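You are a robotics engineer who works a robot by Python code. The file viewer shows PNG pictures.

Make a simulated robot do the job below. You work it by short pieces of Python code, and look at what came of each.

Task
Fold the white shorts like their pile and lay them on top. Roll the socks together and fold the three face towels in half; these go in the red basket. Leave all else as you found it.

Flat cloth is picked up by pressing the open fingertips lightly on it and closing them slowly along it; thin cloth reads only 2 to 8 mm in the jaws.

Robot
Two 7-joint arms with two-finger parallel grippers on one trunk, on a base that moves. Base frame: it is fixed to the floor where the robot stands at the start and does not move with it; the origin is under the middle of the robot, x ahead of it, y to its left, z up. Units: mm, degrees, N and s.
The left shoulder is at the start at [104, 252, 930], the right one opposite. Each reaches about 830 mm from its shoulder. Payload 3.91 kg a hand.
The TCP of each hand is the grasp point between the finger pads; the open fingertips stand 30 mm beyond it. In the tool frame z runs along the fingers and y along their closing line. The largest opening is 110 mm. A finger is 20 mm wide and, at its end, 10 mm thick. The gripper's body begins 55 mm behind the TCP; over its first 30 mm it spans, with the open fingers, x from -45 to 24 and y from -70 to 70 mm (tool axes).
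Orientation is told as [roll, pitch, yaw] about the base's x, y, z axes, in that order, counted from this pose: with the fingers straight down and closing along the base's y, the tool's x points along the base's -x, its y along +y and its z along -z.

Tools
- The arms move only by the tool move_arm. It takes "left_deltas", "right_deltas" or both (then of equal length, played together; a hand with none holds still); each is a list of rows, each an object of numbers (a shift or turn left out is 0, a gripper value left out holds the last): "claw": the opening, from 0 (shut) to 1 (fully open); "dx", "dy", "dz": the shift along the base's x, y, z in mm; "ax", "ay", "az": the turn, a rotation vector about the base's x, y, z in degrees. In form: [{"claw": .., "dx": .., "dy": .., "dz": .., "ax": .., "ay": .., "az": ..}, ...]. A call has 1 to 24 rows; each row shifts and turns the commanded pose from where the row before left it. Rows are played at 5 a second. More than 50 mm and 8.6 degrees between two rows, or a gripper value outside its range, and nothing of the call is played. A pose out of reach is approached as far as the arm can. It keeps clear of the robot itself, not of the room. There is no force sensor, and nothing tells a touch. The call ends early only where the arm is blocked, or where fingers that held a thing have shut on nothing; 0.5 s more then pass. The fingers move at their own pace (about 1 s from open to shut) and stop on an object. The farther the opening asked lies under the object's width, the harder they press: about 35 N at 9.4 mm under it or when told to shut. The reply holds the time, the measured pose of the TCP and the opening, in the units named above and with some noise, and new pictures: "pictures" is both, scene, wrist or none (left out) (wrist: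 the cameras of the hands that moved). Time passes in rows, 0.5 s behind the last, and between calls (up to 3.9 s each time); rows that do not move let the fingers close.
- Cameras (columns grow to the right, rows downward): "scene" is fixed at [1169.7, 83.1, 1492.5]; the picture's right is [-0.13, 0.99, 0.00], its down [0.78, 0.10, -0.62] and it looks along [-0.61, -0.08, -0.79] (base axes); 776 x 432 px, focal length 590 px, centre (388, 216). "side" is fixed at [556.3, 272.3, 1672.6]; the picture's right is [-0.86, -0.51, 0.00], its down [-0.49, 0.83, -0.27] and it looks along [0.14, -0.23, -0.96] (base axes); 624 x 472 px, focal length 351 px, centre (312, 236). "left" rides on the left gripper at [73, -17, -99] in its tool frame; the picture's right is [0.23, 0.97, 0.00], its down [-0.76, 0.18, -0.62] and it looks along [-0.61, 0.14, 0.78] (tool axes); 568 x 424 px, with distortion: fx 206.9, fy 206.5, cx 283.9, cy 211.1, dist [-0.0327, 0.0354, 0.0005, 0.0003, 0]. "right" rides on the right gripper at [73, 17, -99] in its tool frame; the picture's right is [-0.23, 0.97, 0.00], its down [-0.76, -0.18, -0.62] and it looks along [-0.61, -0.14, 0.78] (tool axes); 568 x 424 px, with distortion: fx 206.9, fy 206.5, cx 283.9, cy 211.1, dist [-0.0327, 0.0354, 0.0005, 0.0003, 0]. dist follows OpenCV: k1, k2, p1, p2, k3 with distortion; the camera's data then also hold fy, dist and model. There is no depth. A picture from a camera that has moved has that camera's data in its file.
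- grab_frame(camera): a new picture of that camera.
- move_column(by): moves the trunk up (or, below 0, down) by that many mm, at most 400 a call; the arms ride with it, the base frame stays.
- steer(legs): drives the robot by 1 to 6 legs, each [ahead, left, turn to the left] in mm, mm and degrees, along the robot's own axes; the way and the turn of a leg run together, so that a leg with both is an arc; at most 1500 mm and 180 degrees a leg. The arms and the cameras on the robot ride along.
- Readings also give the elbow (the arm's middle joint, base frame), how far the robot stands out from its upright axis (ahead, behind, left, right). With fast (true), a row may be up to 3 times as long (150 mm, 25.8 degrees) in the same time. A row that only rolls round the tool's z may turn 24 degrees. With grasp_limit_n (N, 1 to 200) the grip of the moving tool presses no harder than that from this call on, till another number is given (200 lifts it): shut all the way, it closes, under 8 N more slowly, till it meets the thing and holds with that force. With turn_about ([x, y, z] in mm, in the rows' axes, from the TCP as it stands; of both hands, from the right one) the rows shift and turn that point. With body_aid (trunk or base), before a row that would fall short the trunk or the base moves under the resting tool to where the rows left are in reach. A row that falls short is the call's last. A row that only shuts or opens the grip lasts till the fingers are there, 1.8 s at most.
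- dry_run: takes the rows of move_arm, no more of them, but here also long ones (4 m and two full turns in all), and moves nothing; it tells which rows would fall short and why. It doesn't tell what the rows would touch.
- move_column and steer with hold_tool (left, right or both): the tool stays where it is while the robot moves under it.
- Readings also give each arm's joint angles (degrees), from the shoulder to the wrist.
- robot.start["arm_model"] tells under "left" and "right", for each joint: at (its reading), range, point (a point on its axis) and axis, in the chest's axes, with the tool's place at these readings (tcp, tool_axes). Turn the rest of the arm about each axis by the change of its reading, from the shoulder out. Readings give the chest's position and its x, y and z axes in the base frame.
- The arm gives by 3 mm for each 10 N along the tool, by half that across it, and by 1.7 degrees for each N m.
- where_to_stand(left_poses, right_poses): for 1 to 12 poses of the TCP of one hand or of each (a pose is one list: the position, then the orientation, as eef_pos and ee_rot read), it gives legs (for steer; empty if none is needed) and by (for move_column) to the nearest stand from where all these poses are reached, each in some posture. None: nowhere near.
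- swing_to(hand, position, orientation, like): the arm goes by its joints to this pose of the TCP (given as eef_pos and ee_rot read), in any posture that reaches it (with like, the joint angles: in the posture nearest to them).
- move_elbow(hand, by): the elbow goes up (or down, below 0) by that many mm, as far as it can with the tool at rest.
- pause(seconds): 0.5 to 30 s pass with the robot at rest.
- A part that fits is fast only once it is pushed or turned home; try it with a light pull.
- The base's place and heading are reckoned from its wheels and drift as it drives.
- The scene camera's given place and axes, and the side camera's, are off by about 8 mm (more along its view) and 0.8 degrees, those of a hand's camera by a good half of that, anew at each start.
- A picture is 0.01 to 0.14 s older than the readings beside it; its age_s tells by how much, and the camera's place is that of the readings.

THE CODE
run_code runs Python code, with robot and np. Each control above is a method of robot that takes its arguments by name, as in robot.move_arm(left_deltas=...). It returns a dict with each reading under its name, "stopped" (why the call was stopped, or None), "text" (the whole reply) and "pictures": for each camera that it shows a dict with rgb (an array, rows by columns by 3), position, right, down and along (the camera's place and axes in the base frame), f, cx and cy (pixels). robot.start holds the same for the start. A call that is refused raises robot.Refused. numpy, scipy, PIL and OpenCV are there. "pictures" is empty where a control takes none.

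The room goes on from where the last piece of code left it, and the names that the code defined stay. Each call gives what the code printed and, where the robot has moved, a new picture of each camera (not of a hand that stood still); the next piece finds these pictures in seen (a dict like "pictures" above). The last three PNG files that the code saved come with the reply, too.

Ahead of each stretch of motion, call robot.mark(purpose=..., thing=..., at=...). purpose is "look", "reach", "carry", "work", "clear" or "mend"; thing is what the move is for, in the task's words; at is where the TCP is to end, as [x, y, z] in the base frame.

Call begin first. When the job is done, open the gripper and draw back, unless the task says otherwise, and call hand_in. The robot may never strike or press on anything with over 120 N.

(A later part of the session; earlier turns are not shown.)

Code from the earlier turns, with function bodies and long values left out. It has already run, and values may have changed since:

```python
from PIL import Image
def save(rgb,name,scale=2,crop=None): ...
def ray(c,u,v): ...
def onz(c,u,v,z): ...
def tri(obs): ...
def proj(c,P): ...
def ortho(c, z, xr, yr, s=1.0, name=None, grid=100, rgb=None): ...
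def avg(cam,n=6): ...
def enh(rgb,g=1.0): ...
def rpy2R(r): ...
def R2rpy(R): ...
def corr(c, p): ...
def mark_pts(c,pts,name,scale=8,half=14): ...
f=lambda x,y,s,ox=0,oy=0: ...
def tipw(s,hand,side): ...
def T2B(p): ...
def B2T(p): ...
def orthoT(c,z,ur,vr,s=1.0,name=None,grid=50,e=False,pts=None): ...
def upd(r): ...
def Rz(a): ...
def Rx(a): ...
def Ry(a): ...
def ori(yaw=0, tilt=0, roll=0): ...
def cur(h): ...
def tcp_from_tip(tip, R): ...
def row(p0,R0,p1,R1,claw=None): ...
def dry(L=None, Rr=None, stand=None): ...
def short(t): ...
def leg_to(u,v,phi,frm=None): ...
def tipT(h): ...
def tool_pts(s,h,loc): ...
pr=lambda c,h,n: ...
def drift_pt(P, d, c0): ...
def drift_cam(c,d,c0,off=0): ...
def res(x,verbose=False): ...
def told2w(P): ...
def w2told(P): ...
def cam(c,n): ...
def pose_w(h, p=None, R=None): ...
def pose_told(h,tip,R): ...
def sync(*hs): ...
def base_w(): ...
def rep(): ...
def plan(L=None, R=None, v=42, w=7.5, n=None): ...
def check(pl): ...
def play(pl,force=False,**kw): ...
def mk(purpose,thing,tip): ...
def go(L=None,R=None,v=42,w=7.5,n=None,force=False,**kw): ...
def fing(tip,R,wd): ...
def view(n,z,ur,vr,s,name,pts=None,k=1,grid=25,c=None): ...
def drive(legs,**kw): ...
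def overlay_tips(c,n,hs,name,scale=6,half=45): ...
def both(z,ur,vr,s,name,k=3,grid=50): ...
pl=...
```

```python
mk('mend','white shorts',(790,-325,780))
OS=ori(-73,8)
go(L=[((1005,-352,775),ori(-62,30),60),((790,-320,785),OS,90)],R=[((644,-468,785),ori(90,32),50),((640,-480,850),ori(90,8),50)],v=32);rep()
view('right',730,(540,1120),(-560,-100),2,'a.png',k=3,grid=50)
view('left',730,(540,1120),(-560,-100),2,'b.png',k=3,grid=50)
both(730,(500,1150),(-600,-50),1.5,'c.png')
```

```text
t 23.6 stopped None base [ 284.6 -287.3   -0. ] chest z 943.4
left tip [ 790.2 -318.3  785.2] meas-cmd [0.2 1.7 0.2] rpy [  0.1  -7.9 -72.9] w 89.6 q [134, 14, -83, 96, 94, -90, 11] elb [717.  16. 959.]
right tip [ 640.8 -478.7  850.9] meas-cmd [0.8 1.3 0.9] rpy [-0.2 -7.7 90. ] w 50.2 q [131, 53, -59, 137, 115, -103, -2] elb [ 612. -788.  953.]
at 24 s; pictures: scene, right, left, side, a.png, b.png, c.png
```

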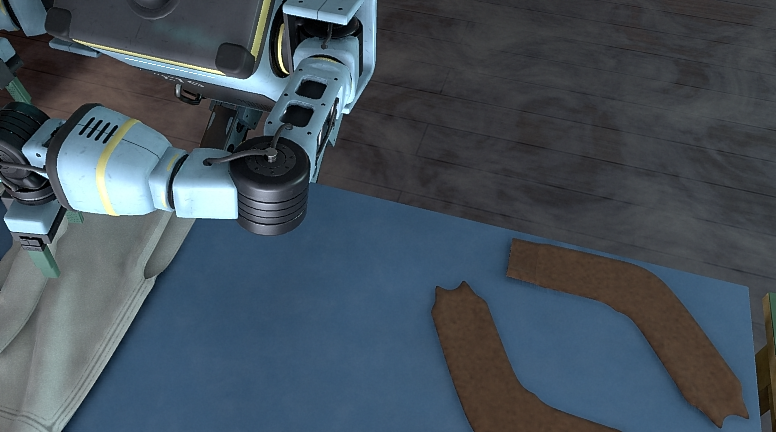

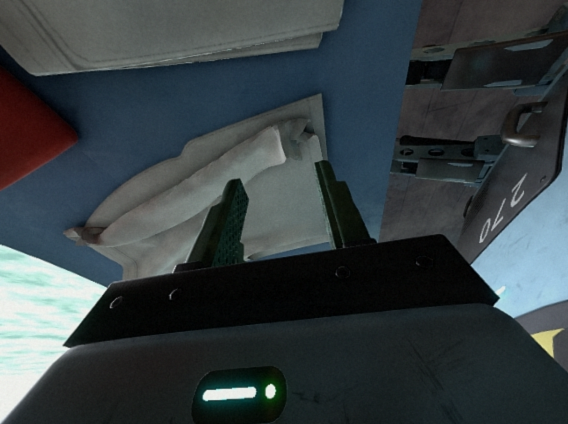

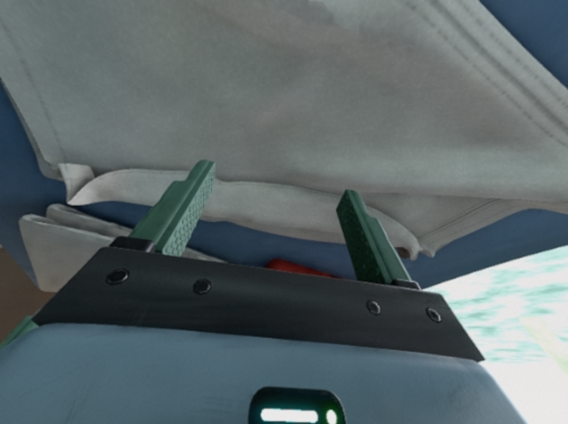

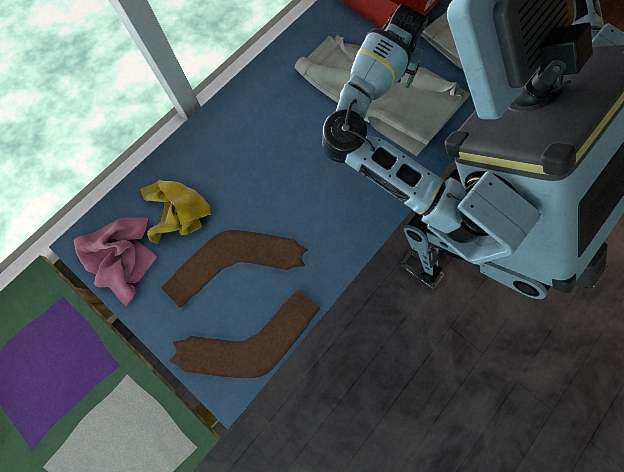

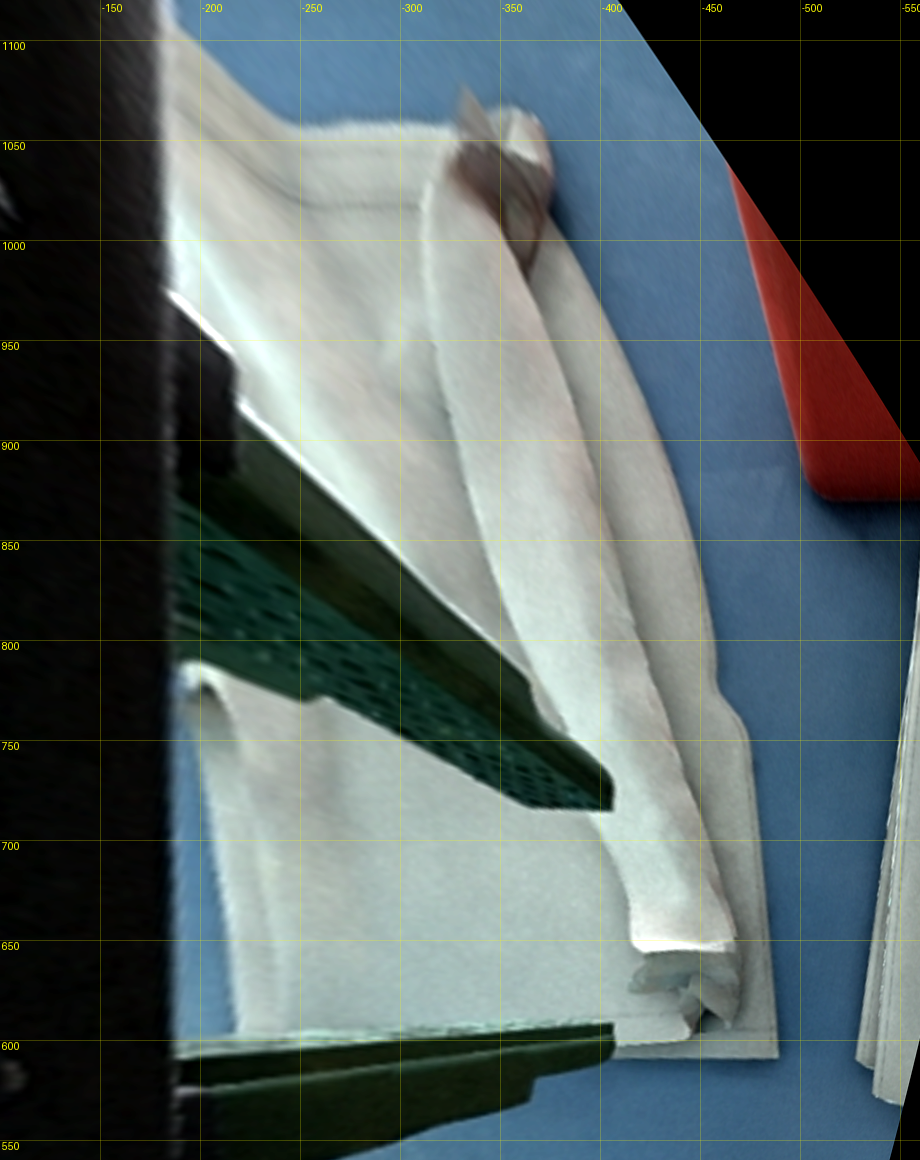

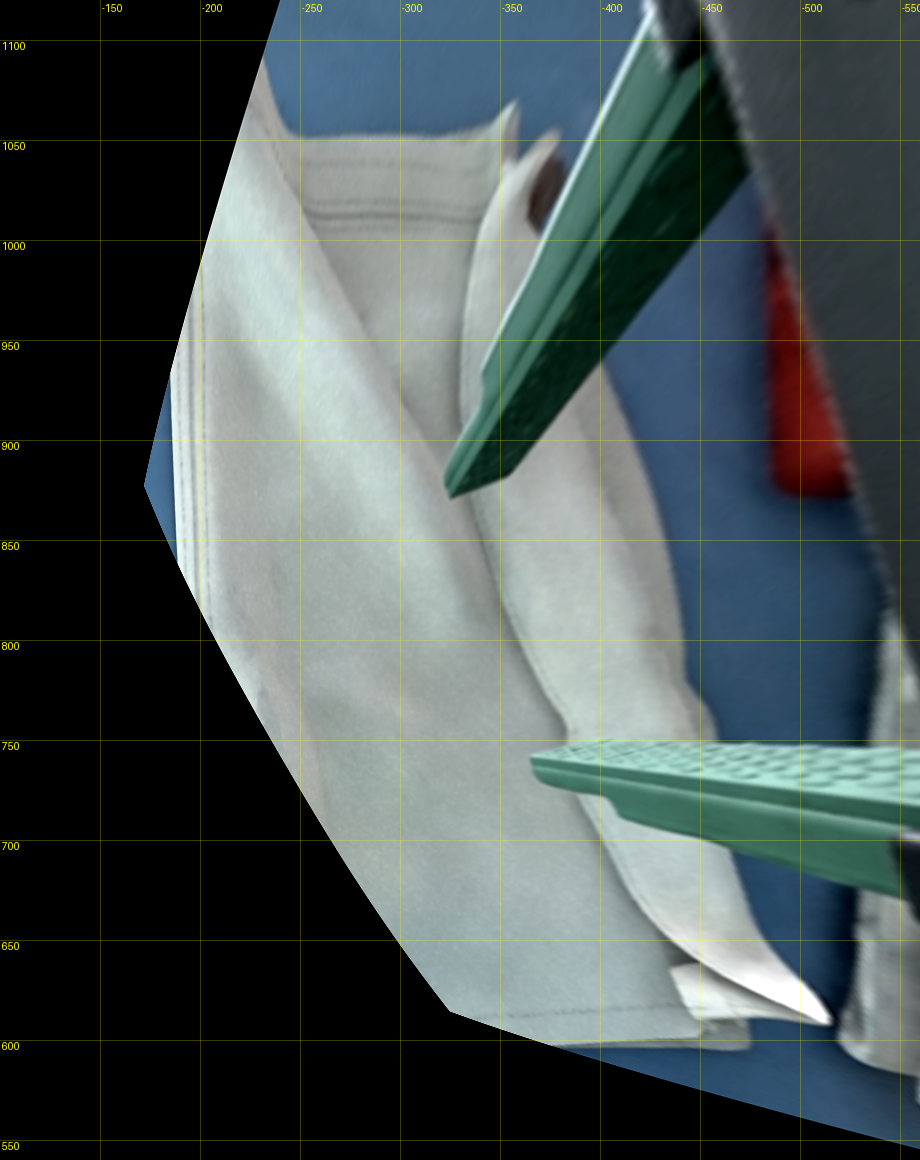

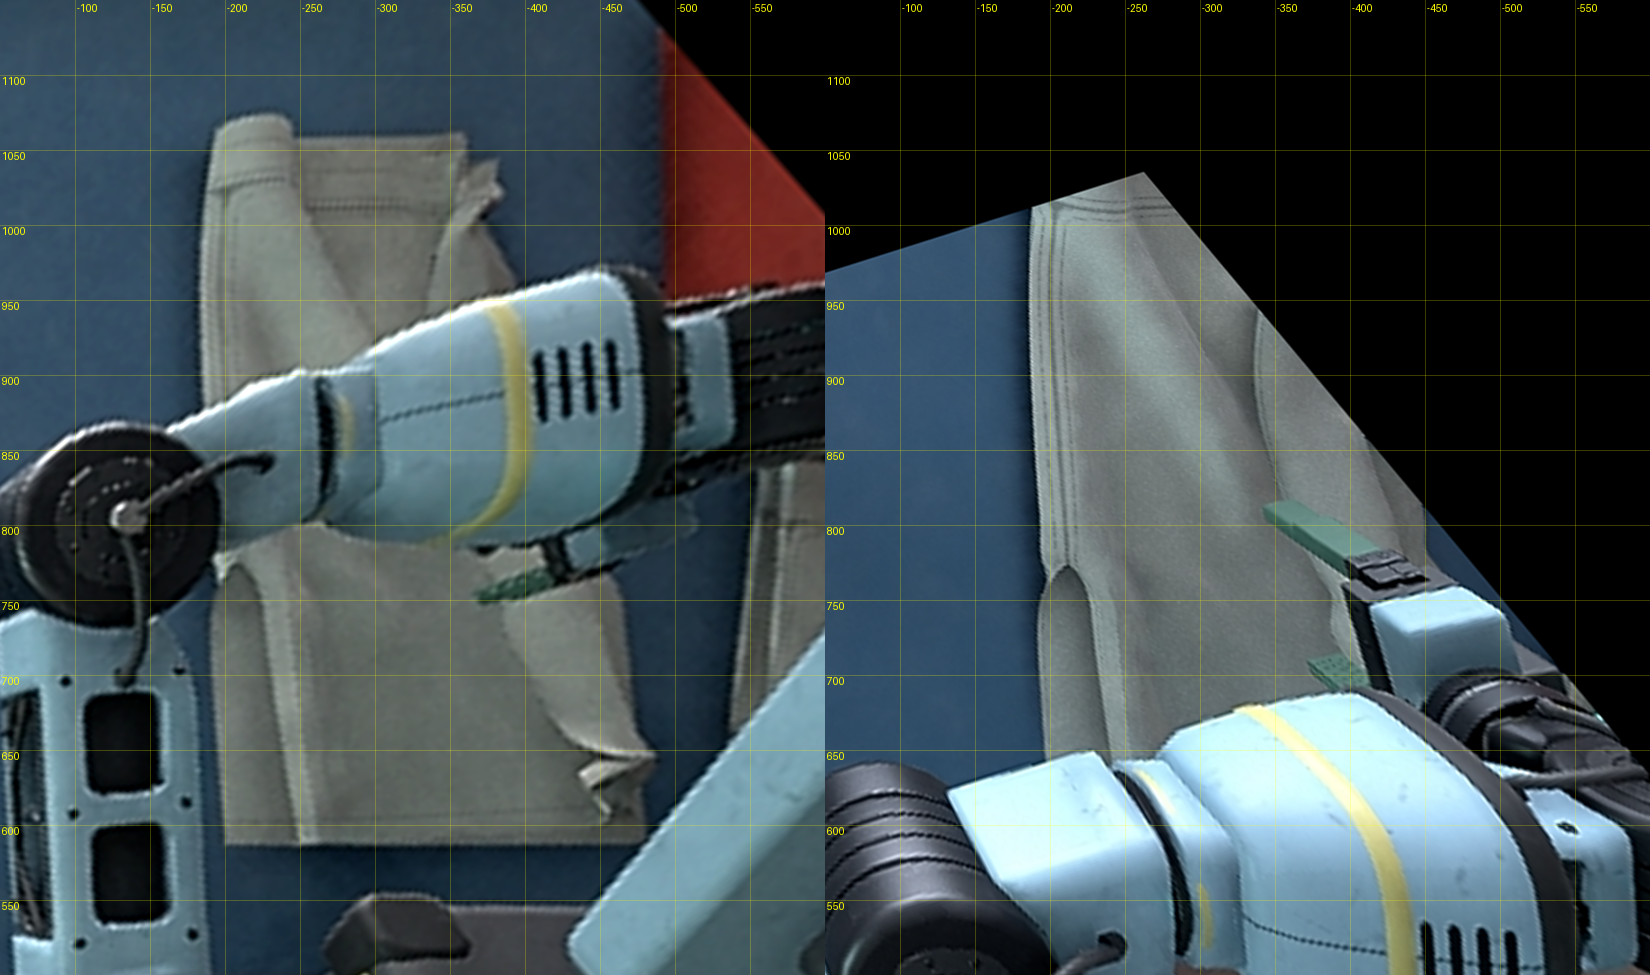

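```python
dS=np.array([np.cos(np.radians(-73)),np.sin(np.radians(-73)),0])
p0=np.array([792,-322,727.5])
mk('mend','white shorts',p0+dS*160)
go(L=[(p0+[0,0,14],OS,90),(p0+dS*10,OS,90),(p0+dS*140,OS,90),(p0+dS*163+[0,0,8],OS,90)],v=[22,10,14,12]);rep()
view('right',730,(540,1120),(-560,-100),2,'a.png',k=3,grid=50)
view('left',730,(540,1120),(-560,-100),2,'b.png',k=3,grid=50)
```

```text
NOT PLAYED 17 left hand would fall short: row 15, 16, 17 (row 15: the arm would meet the robot's body; short by 9.0 mm and 0.0 degrees; no clear posture reaches the last pose from here; it does with the base 0.0 mm ahead and -100.0 to the left; it does with the tool turned by [-9.0, -12.0, 1.0] degrees about the base axes; with body_aid the robot looks for a place from which the rows are in reach)
t 23.6 stopped None base [ 284.6 -287.3   -0. ] chest z 943.4
left tip [ 790.2 -318.3  785.2] meas-cmd [0.2 1.7 0.2] rpy [  0.1  -7.9 -72.9] w 89.6 q [134, 14, -83, 96, 94, -90, 11] elb [717.  16. 959.]
right tip [ 640.8 -478.7  850.9] meas-cmd [0.8 1.3 0.9] rpy [-0.2 -7.7 90. ] w 50.2 q [131, 53, -59, 137, 115, -103, -2] elb [ 612. -788.  953.]
at 24 s; pictures: scene, side, a.png, b.png
```

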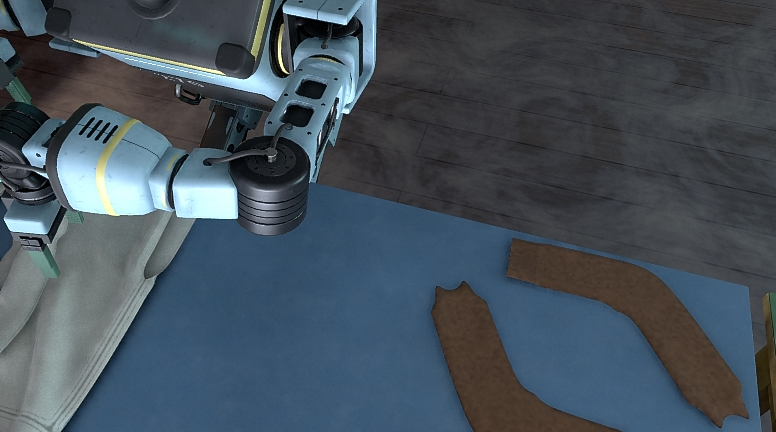

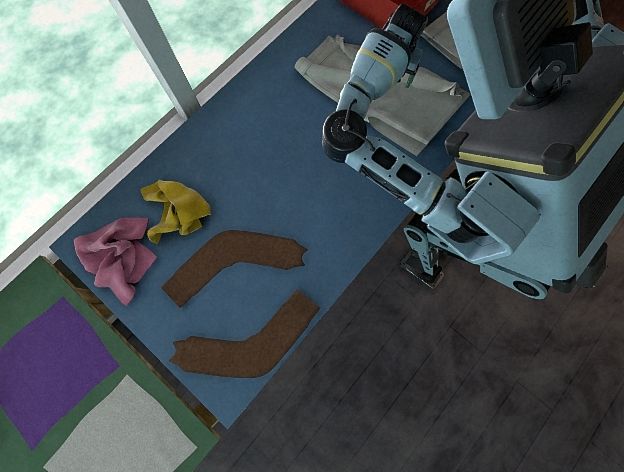

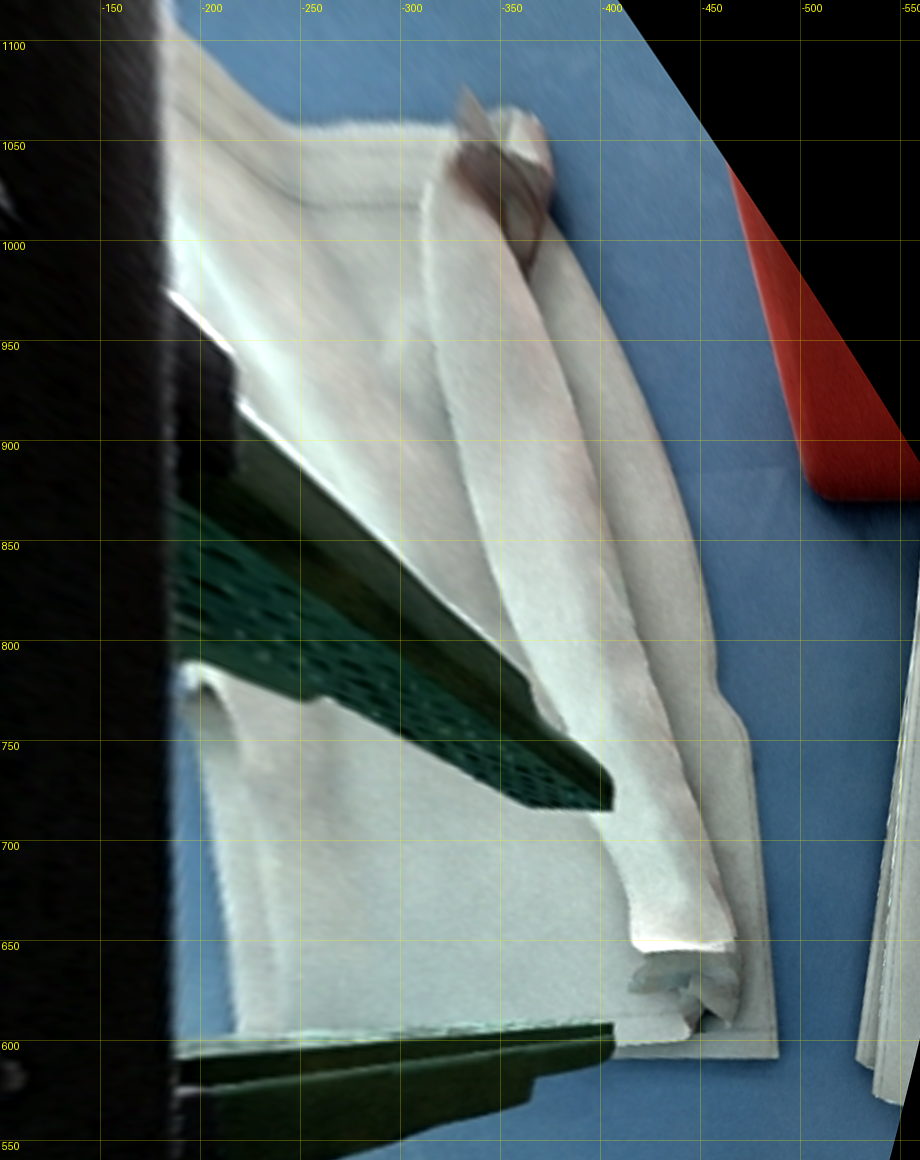

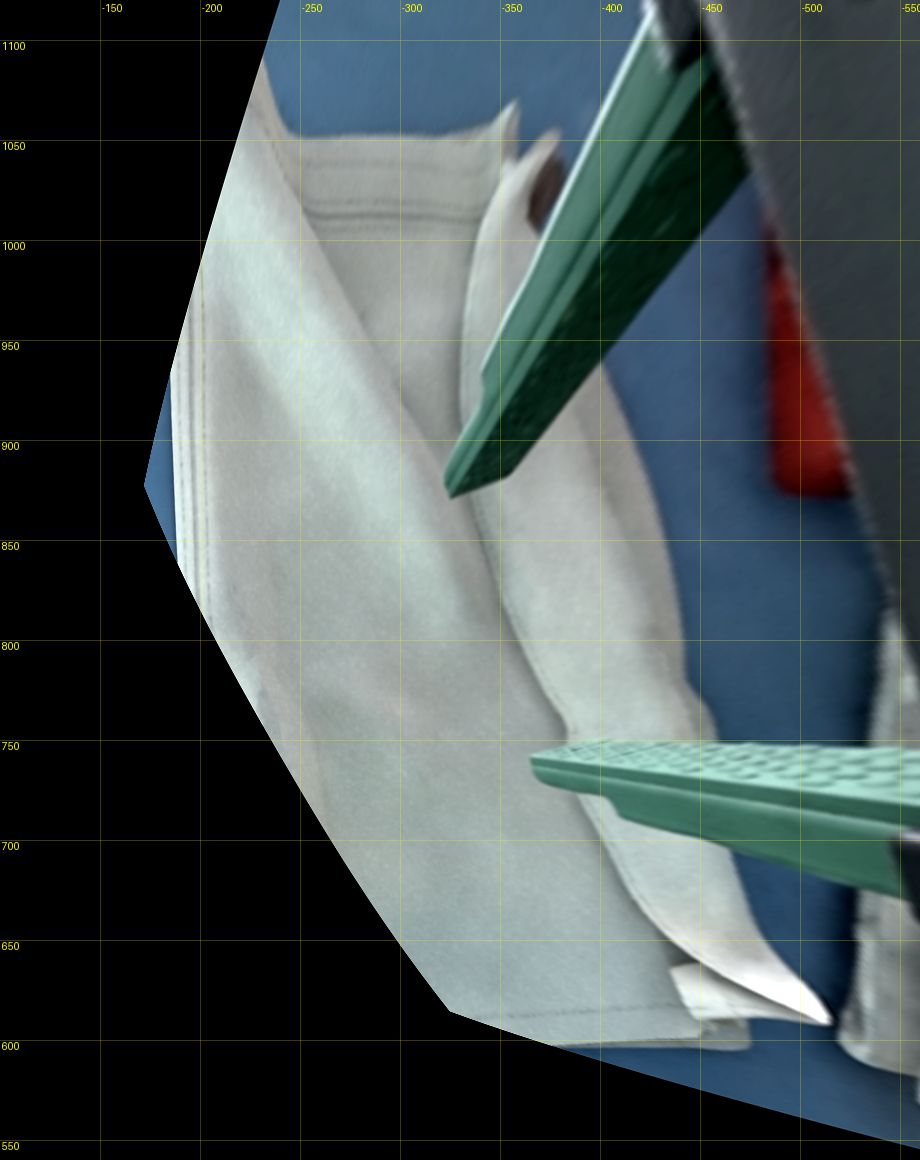

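```python
p0=np.array([794,-330,727.5])
ok=go(L=[(p0+[0,0,14],OS,90),(p0+dS*10,OS,90),(p0+dS*132,ori(-73,20),90),(p0+dS*155+[0,0,8],ori(-73,25),90)],v=[22,10,14,12]);rep()
if ok:
    view('right',730,(540,1120),(-560,-100),2,'a.png',k=3,grid=50)
    view('left',730,(540,1120),(-560,-100),2,'b.png',k=3,grid=50)
```

```text
t 27.4 stopped None base [ 284.6 -287.3   -0. ] chest z 940.8
left tip [ 839.6 -476.9  735.5] meas-cmd [ 0.3  1.3 -0. ] rpy [ -0.1 -24.9 -73.1] w 89.6 q [126, -5, -84, 73, 83, -70, 4] elb [718. -89. 911.]
right tip [ 640.6 -478.5  850.7] meas-cmd [0.6 1.5 0.7] rpy [-0.2 -7.8 90. ] w 50.2 q [132, 53, -59, 137, 116, -103, -2] elb [ 613. -788.  952.]
at 27 s; pictures: scene, left, side, a.png, b.png
```

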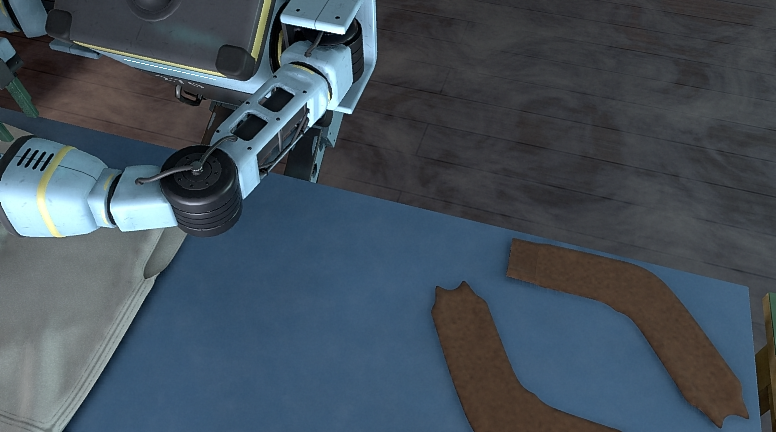

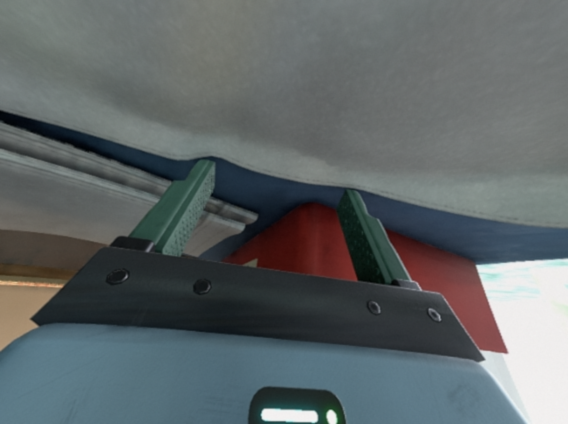

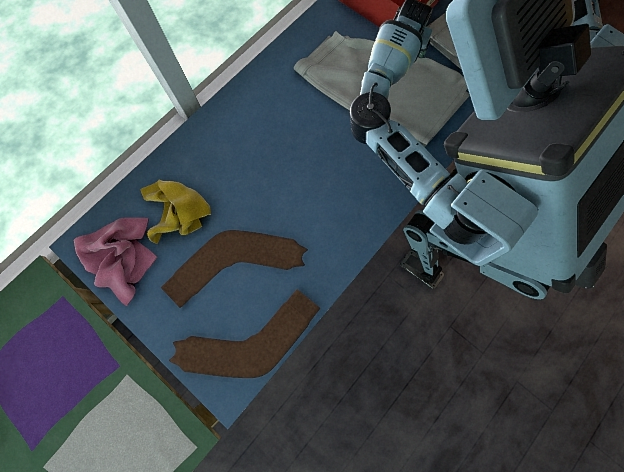

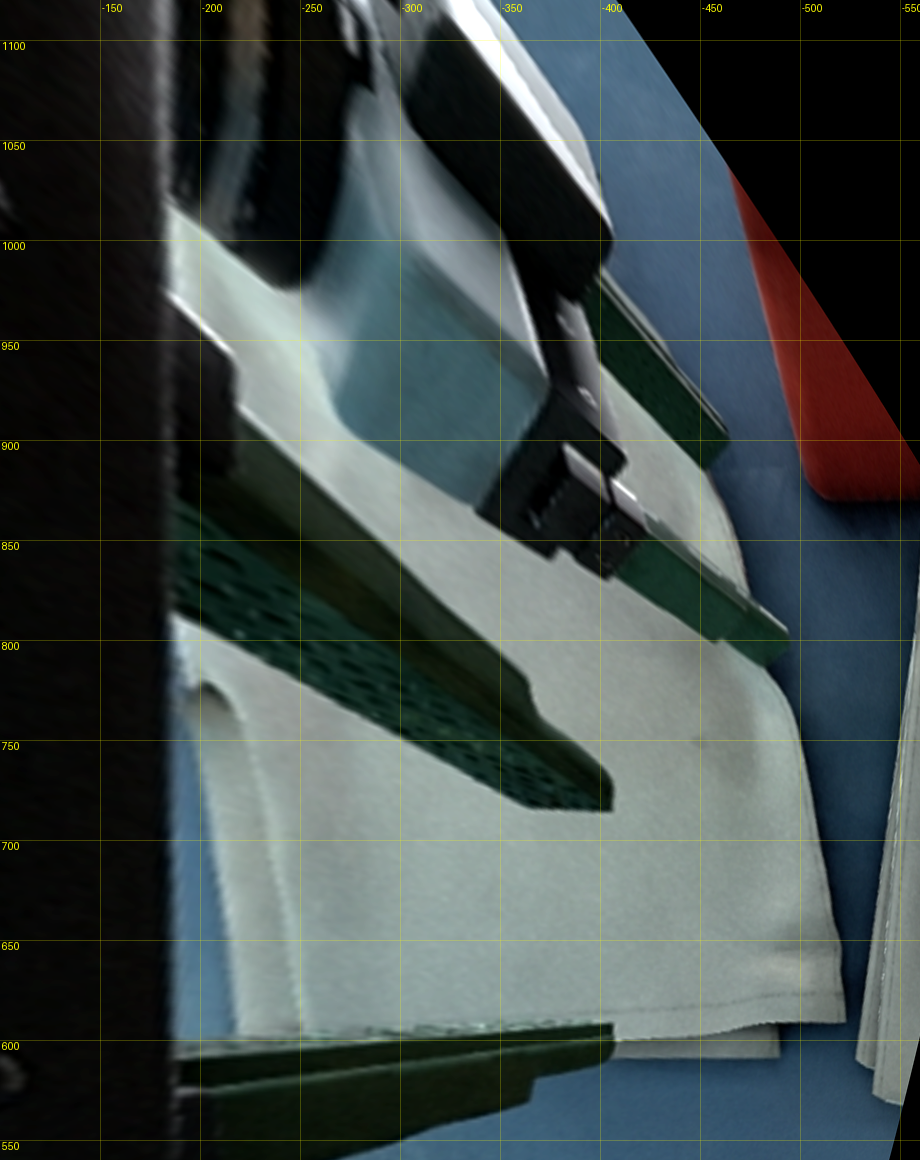

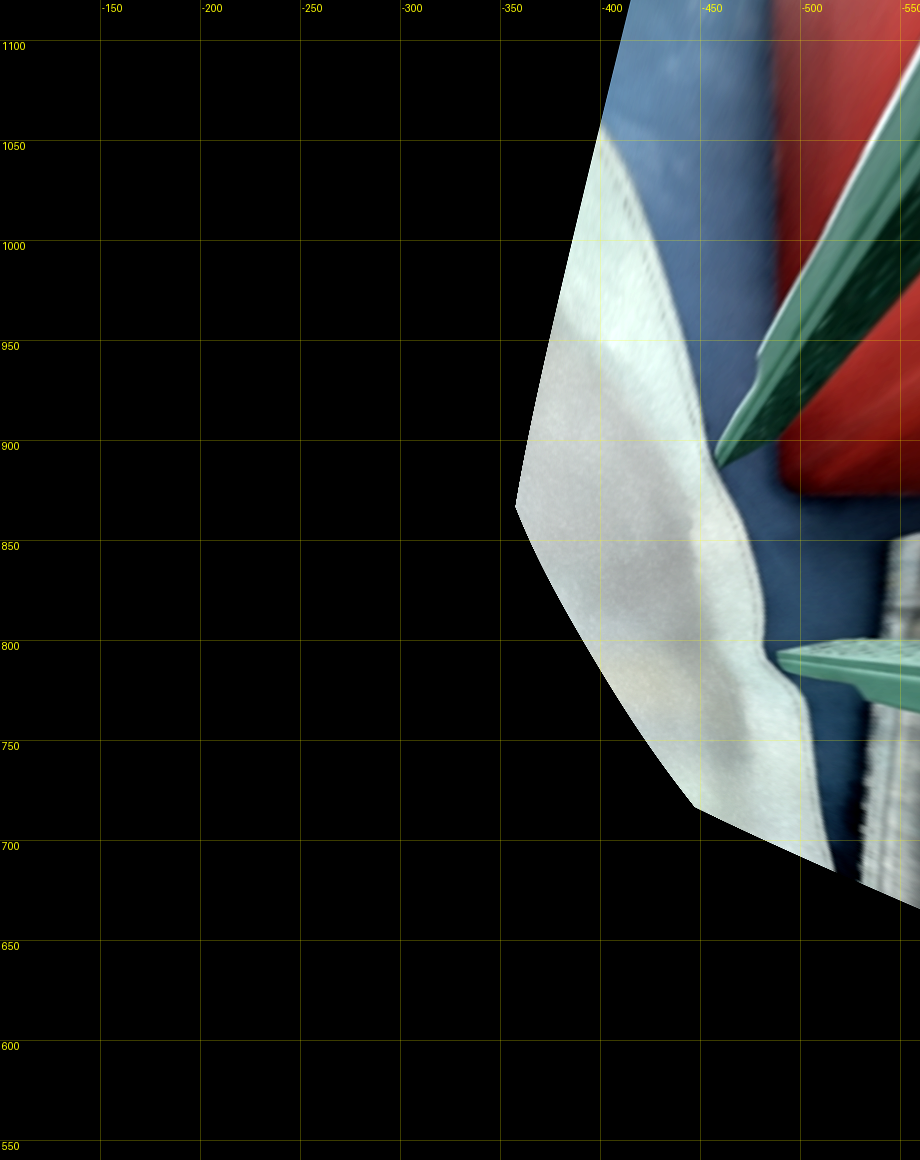

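```python
both(728,(500,1150),(-600,-100),1.8,'a.png',k=5)
```

```text
at 27 s; pictures: a.png
```

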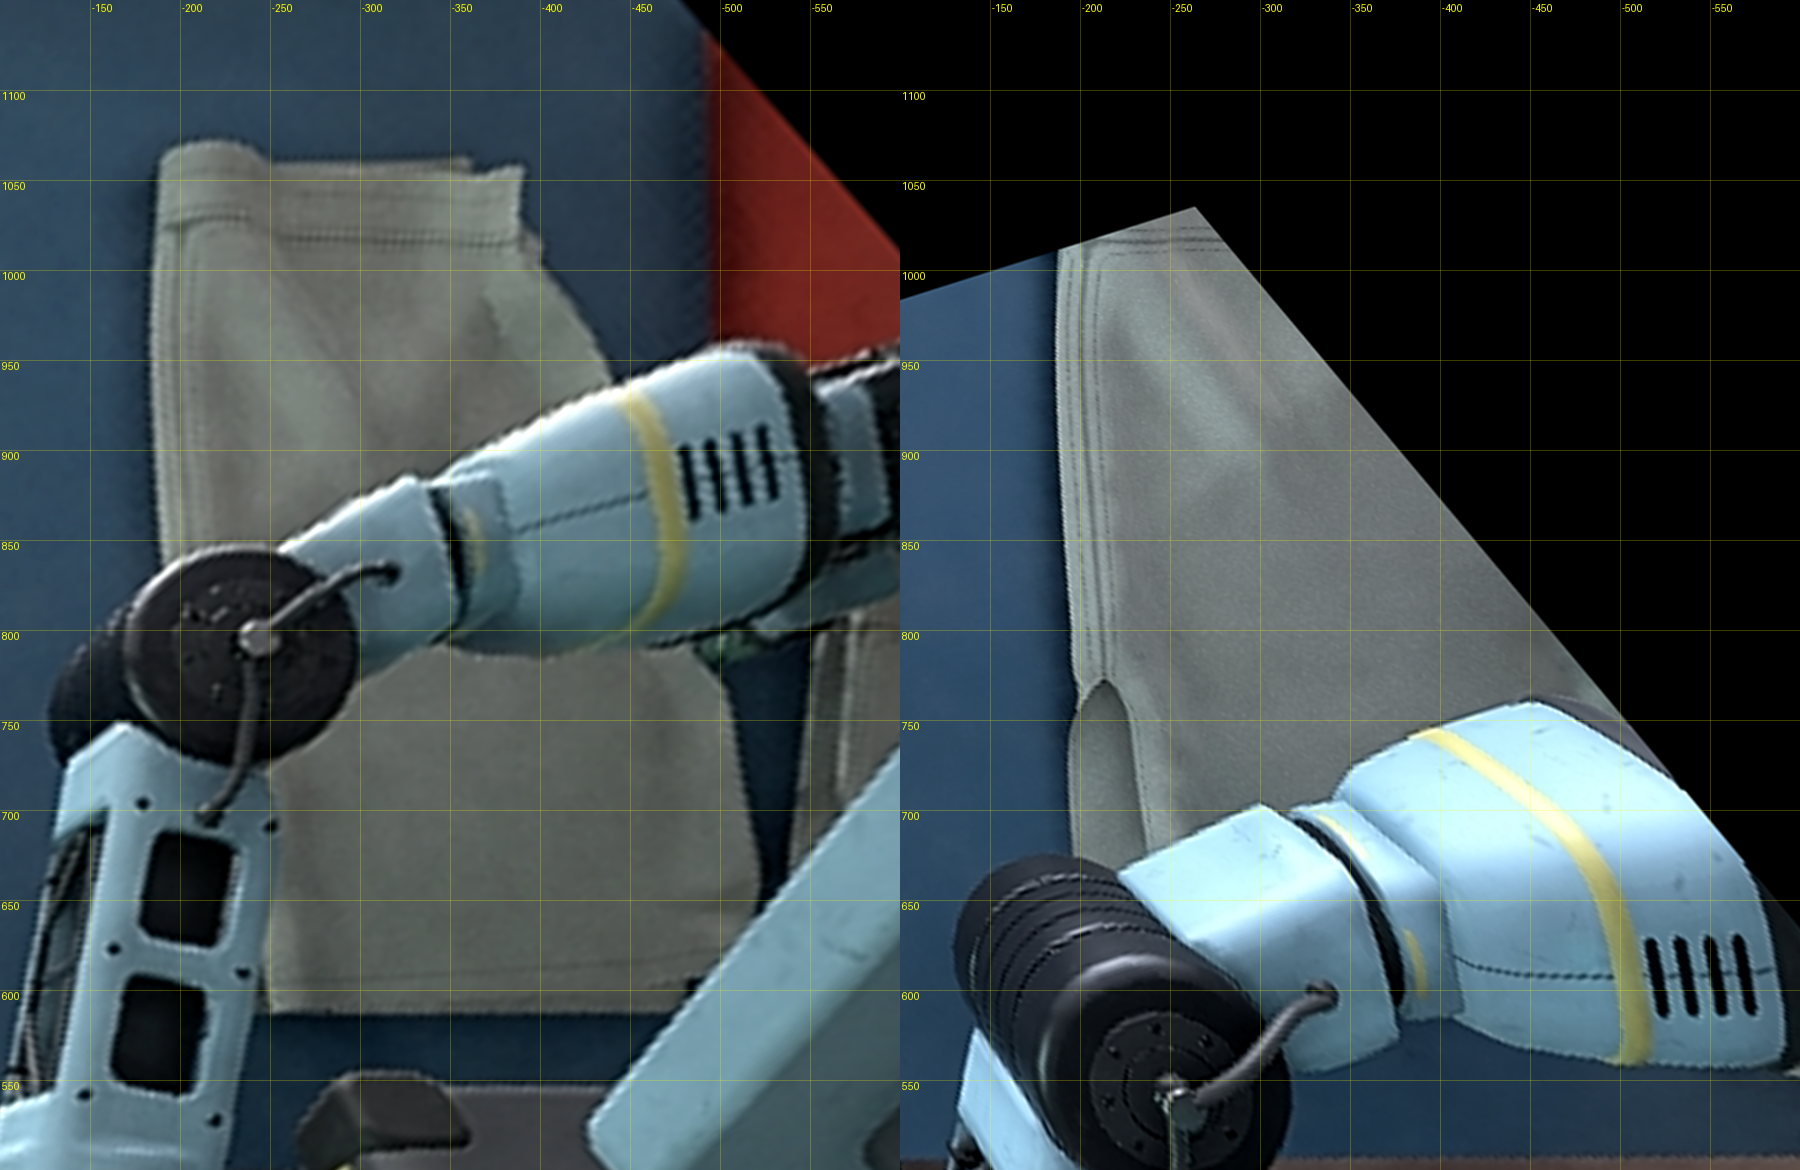

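```python
mk('work','white shorts',(782,-222,726))
OV=ori(-90,0)
go(L=[((832,-455,770),ori(-76,20),92),((786,-290,765),ori(-88,3),100),((782,-262,735),OV,100),((782,-262,725.3),OV,100)],v=[25,40,20,5]);rep()
view('left',727,(600,1000),(-450,-100),2.2,'b.png',k=3,grid=50)
```

```text
t 30.8 stopped None base [ 284.6 -287.3   -0. ] chest z 942.1
left tip [ 782.1 -261.1  725.8] meas-cmd [0.1 0.9 0.5] rpy [  0.   -0.1 -90.1] w 98.6 q [130, 19, -88, 101, 91, -92, -7] elb [713.  46. 933.]
right tip [ 640.5 -478.4  850.7] meas-cmd [0.5 1.6 0.7] rpy [-0.2 -7.8 90. ] w 50.2 q [132, 53, -59, 137, 116, -103, -2] elb [ 612. -788.  952.]
at 31 s; pictures: scene, left, side, b.png
```

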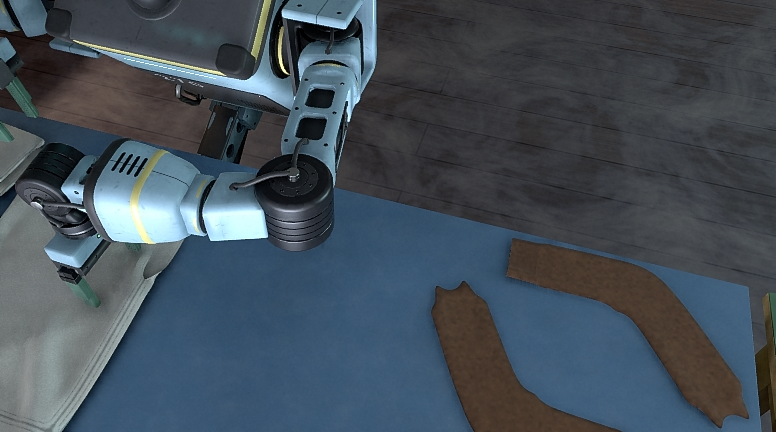

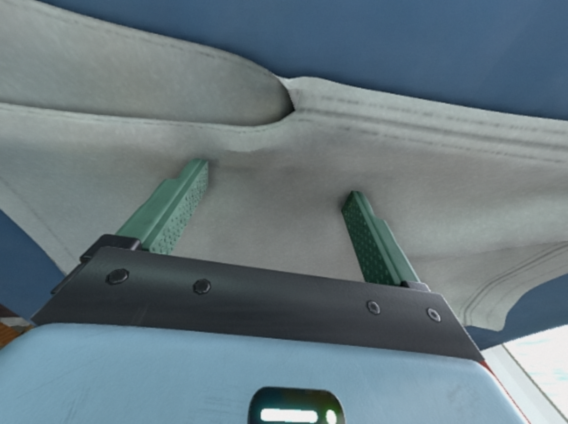

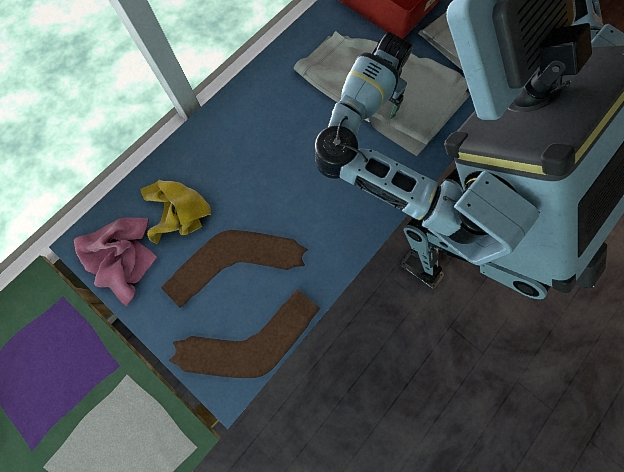

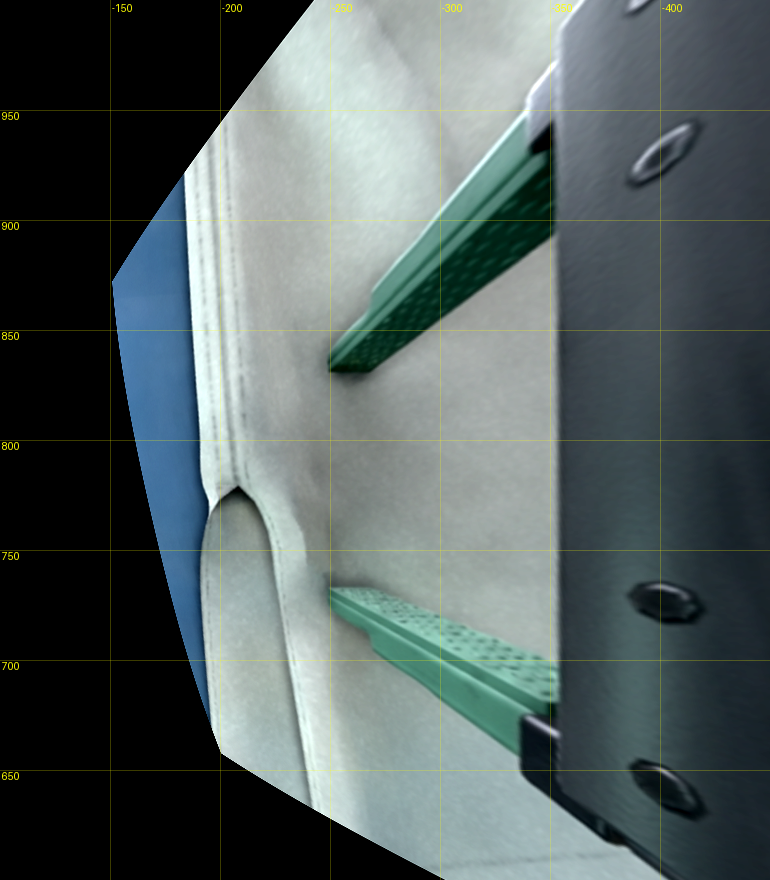

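```python
go(L=[((781,-230,725.0),OV,100)],v=7);rep()
view('left',727,(600,1000),(-450,-100),2.2,'b.png',k=3,grid=50)
view('right',727,(540,1120),(-560,-100),2,'a.png',k=3,grid=50)
```

```text
t 32.3 stopped None base [ 284.6 -287.3   -0. ] chest z 941.8
left tip [ 781.4 -230.3  725.6] meas-cmd [ 0.4 -0.3  0.6] rpy [ -0.1  -0.4 -90. ] w 98.6 q [131, 24, -89, 105, 92, -91, -9] elb [704.  76. 935.]
right tip [ 640.4 -478.7  850.7] meas-cmd [0.4 1.3 0.7] rpy [-0.2 -7.8 90. ] w 50.2 q [132, 53, -59, 137, 116, -103, -2] elb [ 612. -788.  952.]
at 33 s; pictures: scene, left, side, b.png, a.png
```

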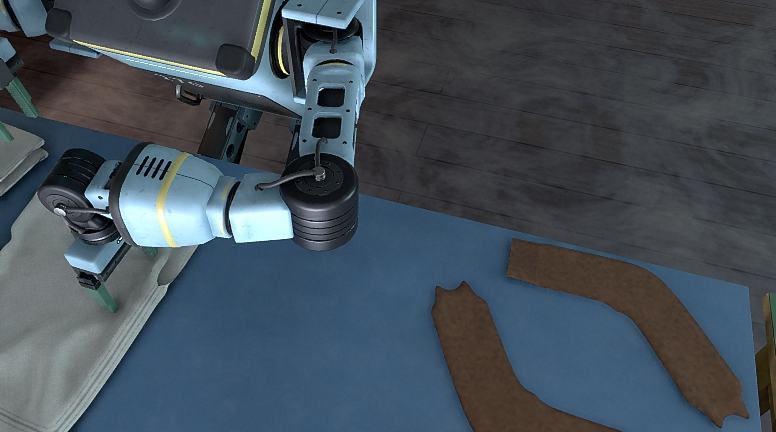

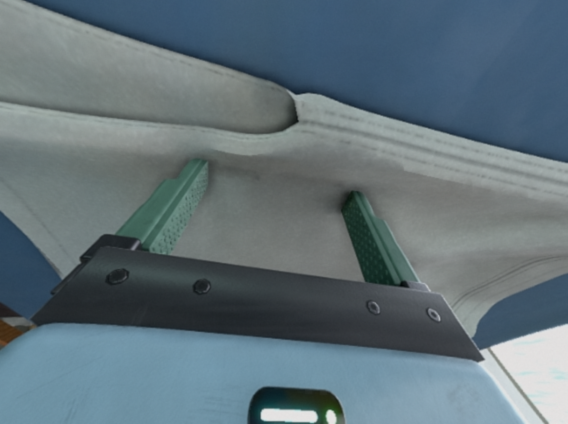

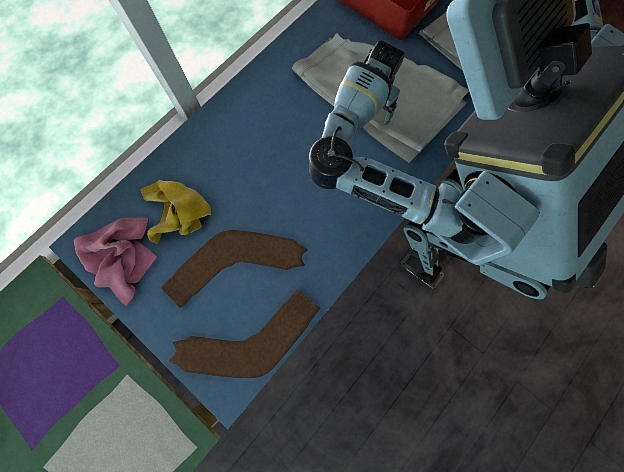

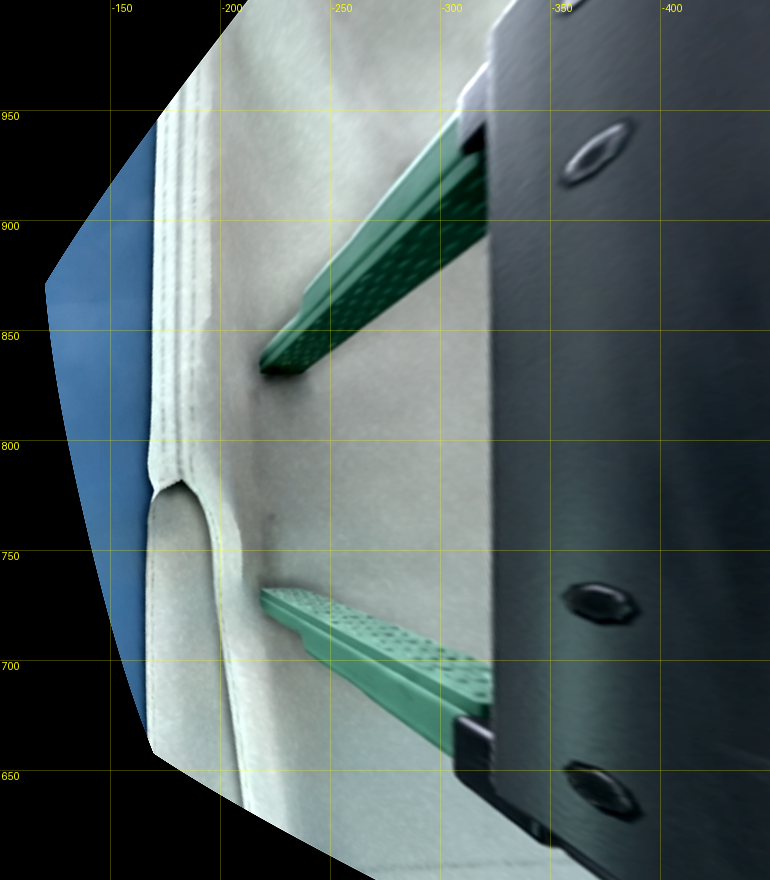

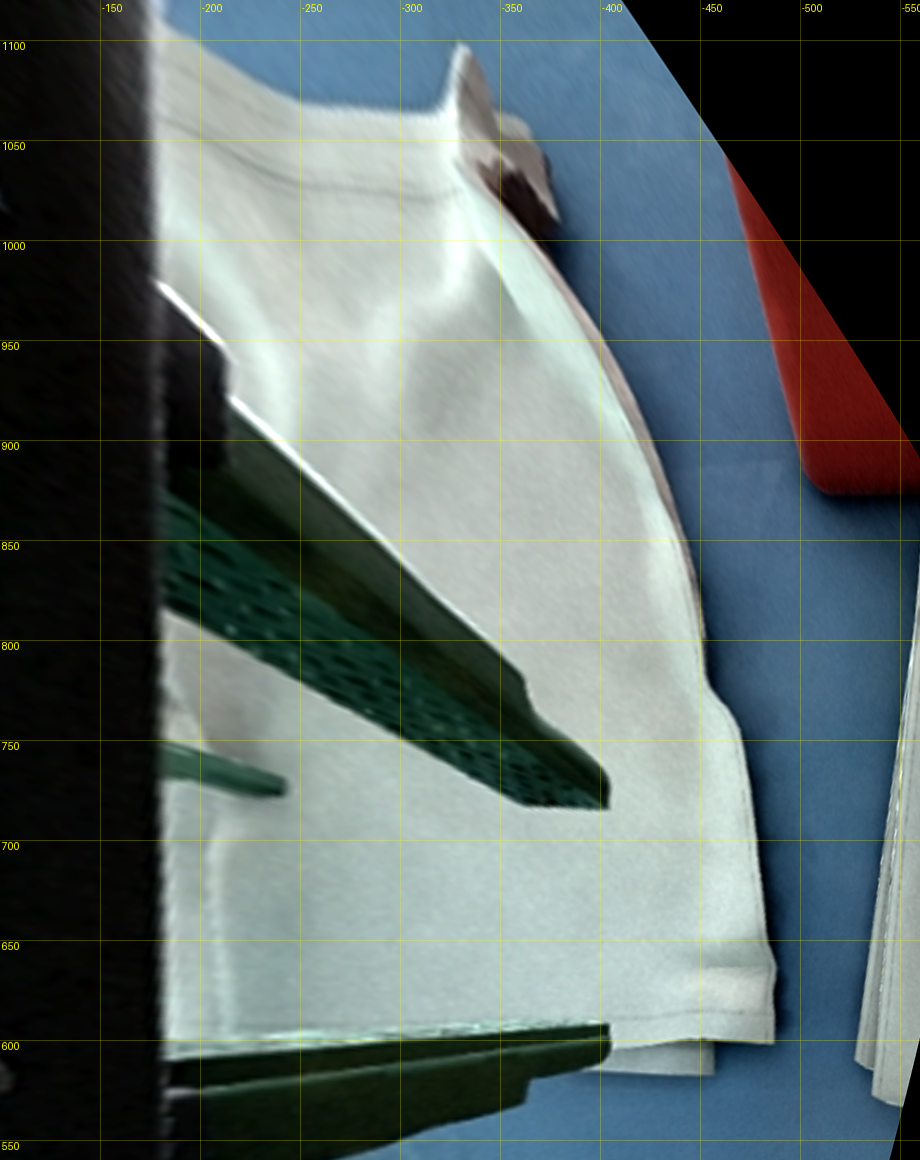

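```python
mk('reach','white shorts',(798,-308,724))
OLv=ori(-90,0);ORv=ori(90,0)
go(L=[((786,-225,738),OLv,85),((799,-212,738),OLv,62),((799,-212,723.2),OLv,62)],R=[((730,-440,800),ori(90,4),58),((797,-403,742),ORv,62),((797,-403,723.0),ORv,62)],v=[35,28,7]);rep()
I1=view('left',727,(680,920),(-320,-120),3,None,k=2);I2=view('right',727,(680,920),(-510,-310),3,None,k=2)
Image.fromarray(np.hstack([np.array(I1),np.array(I2)])).save('a.png')
```

```text
t 35.1 stopped None base [ 284.6 -287.3   -0. ] chest z 941.3
left tip [ 798.9 -211.8  725. ] meas-cmd [-0.1  0.2  1.8] rpy [  0.1   0.2 -90. ] w 61.6 q [130, 26, -89, 103, 91, -92, -13] elb [700.  86. 933.]
right tip [ 797.3 -401.1  725.8] meas-cmd [0.3 1.9 2.8] rpy [-0.2 -0.  90. ] w 61.2 q [124, 31, -79, 106, 87, -99, -16] elb [ 692. -683.  903.]
at 35 s; pictures: scene, right, left, side, a.png
```

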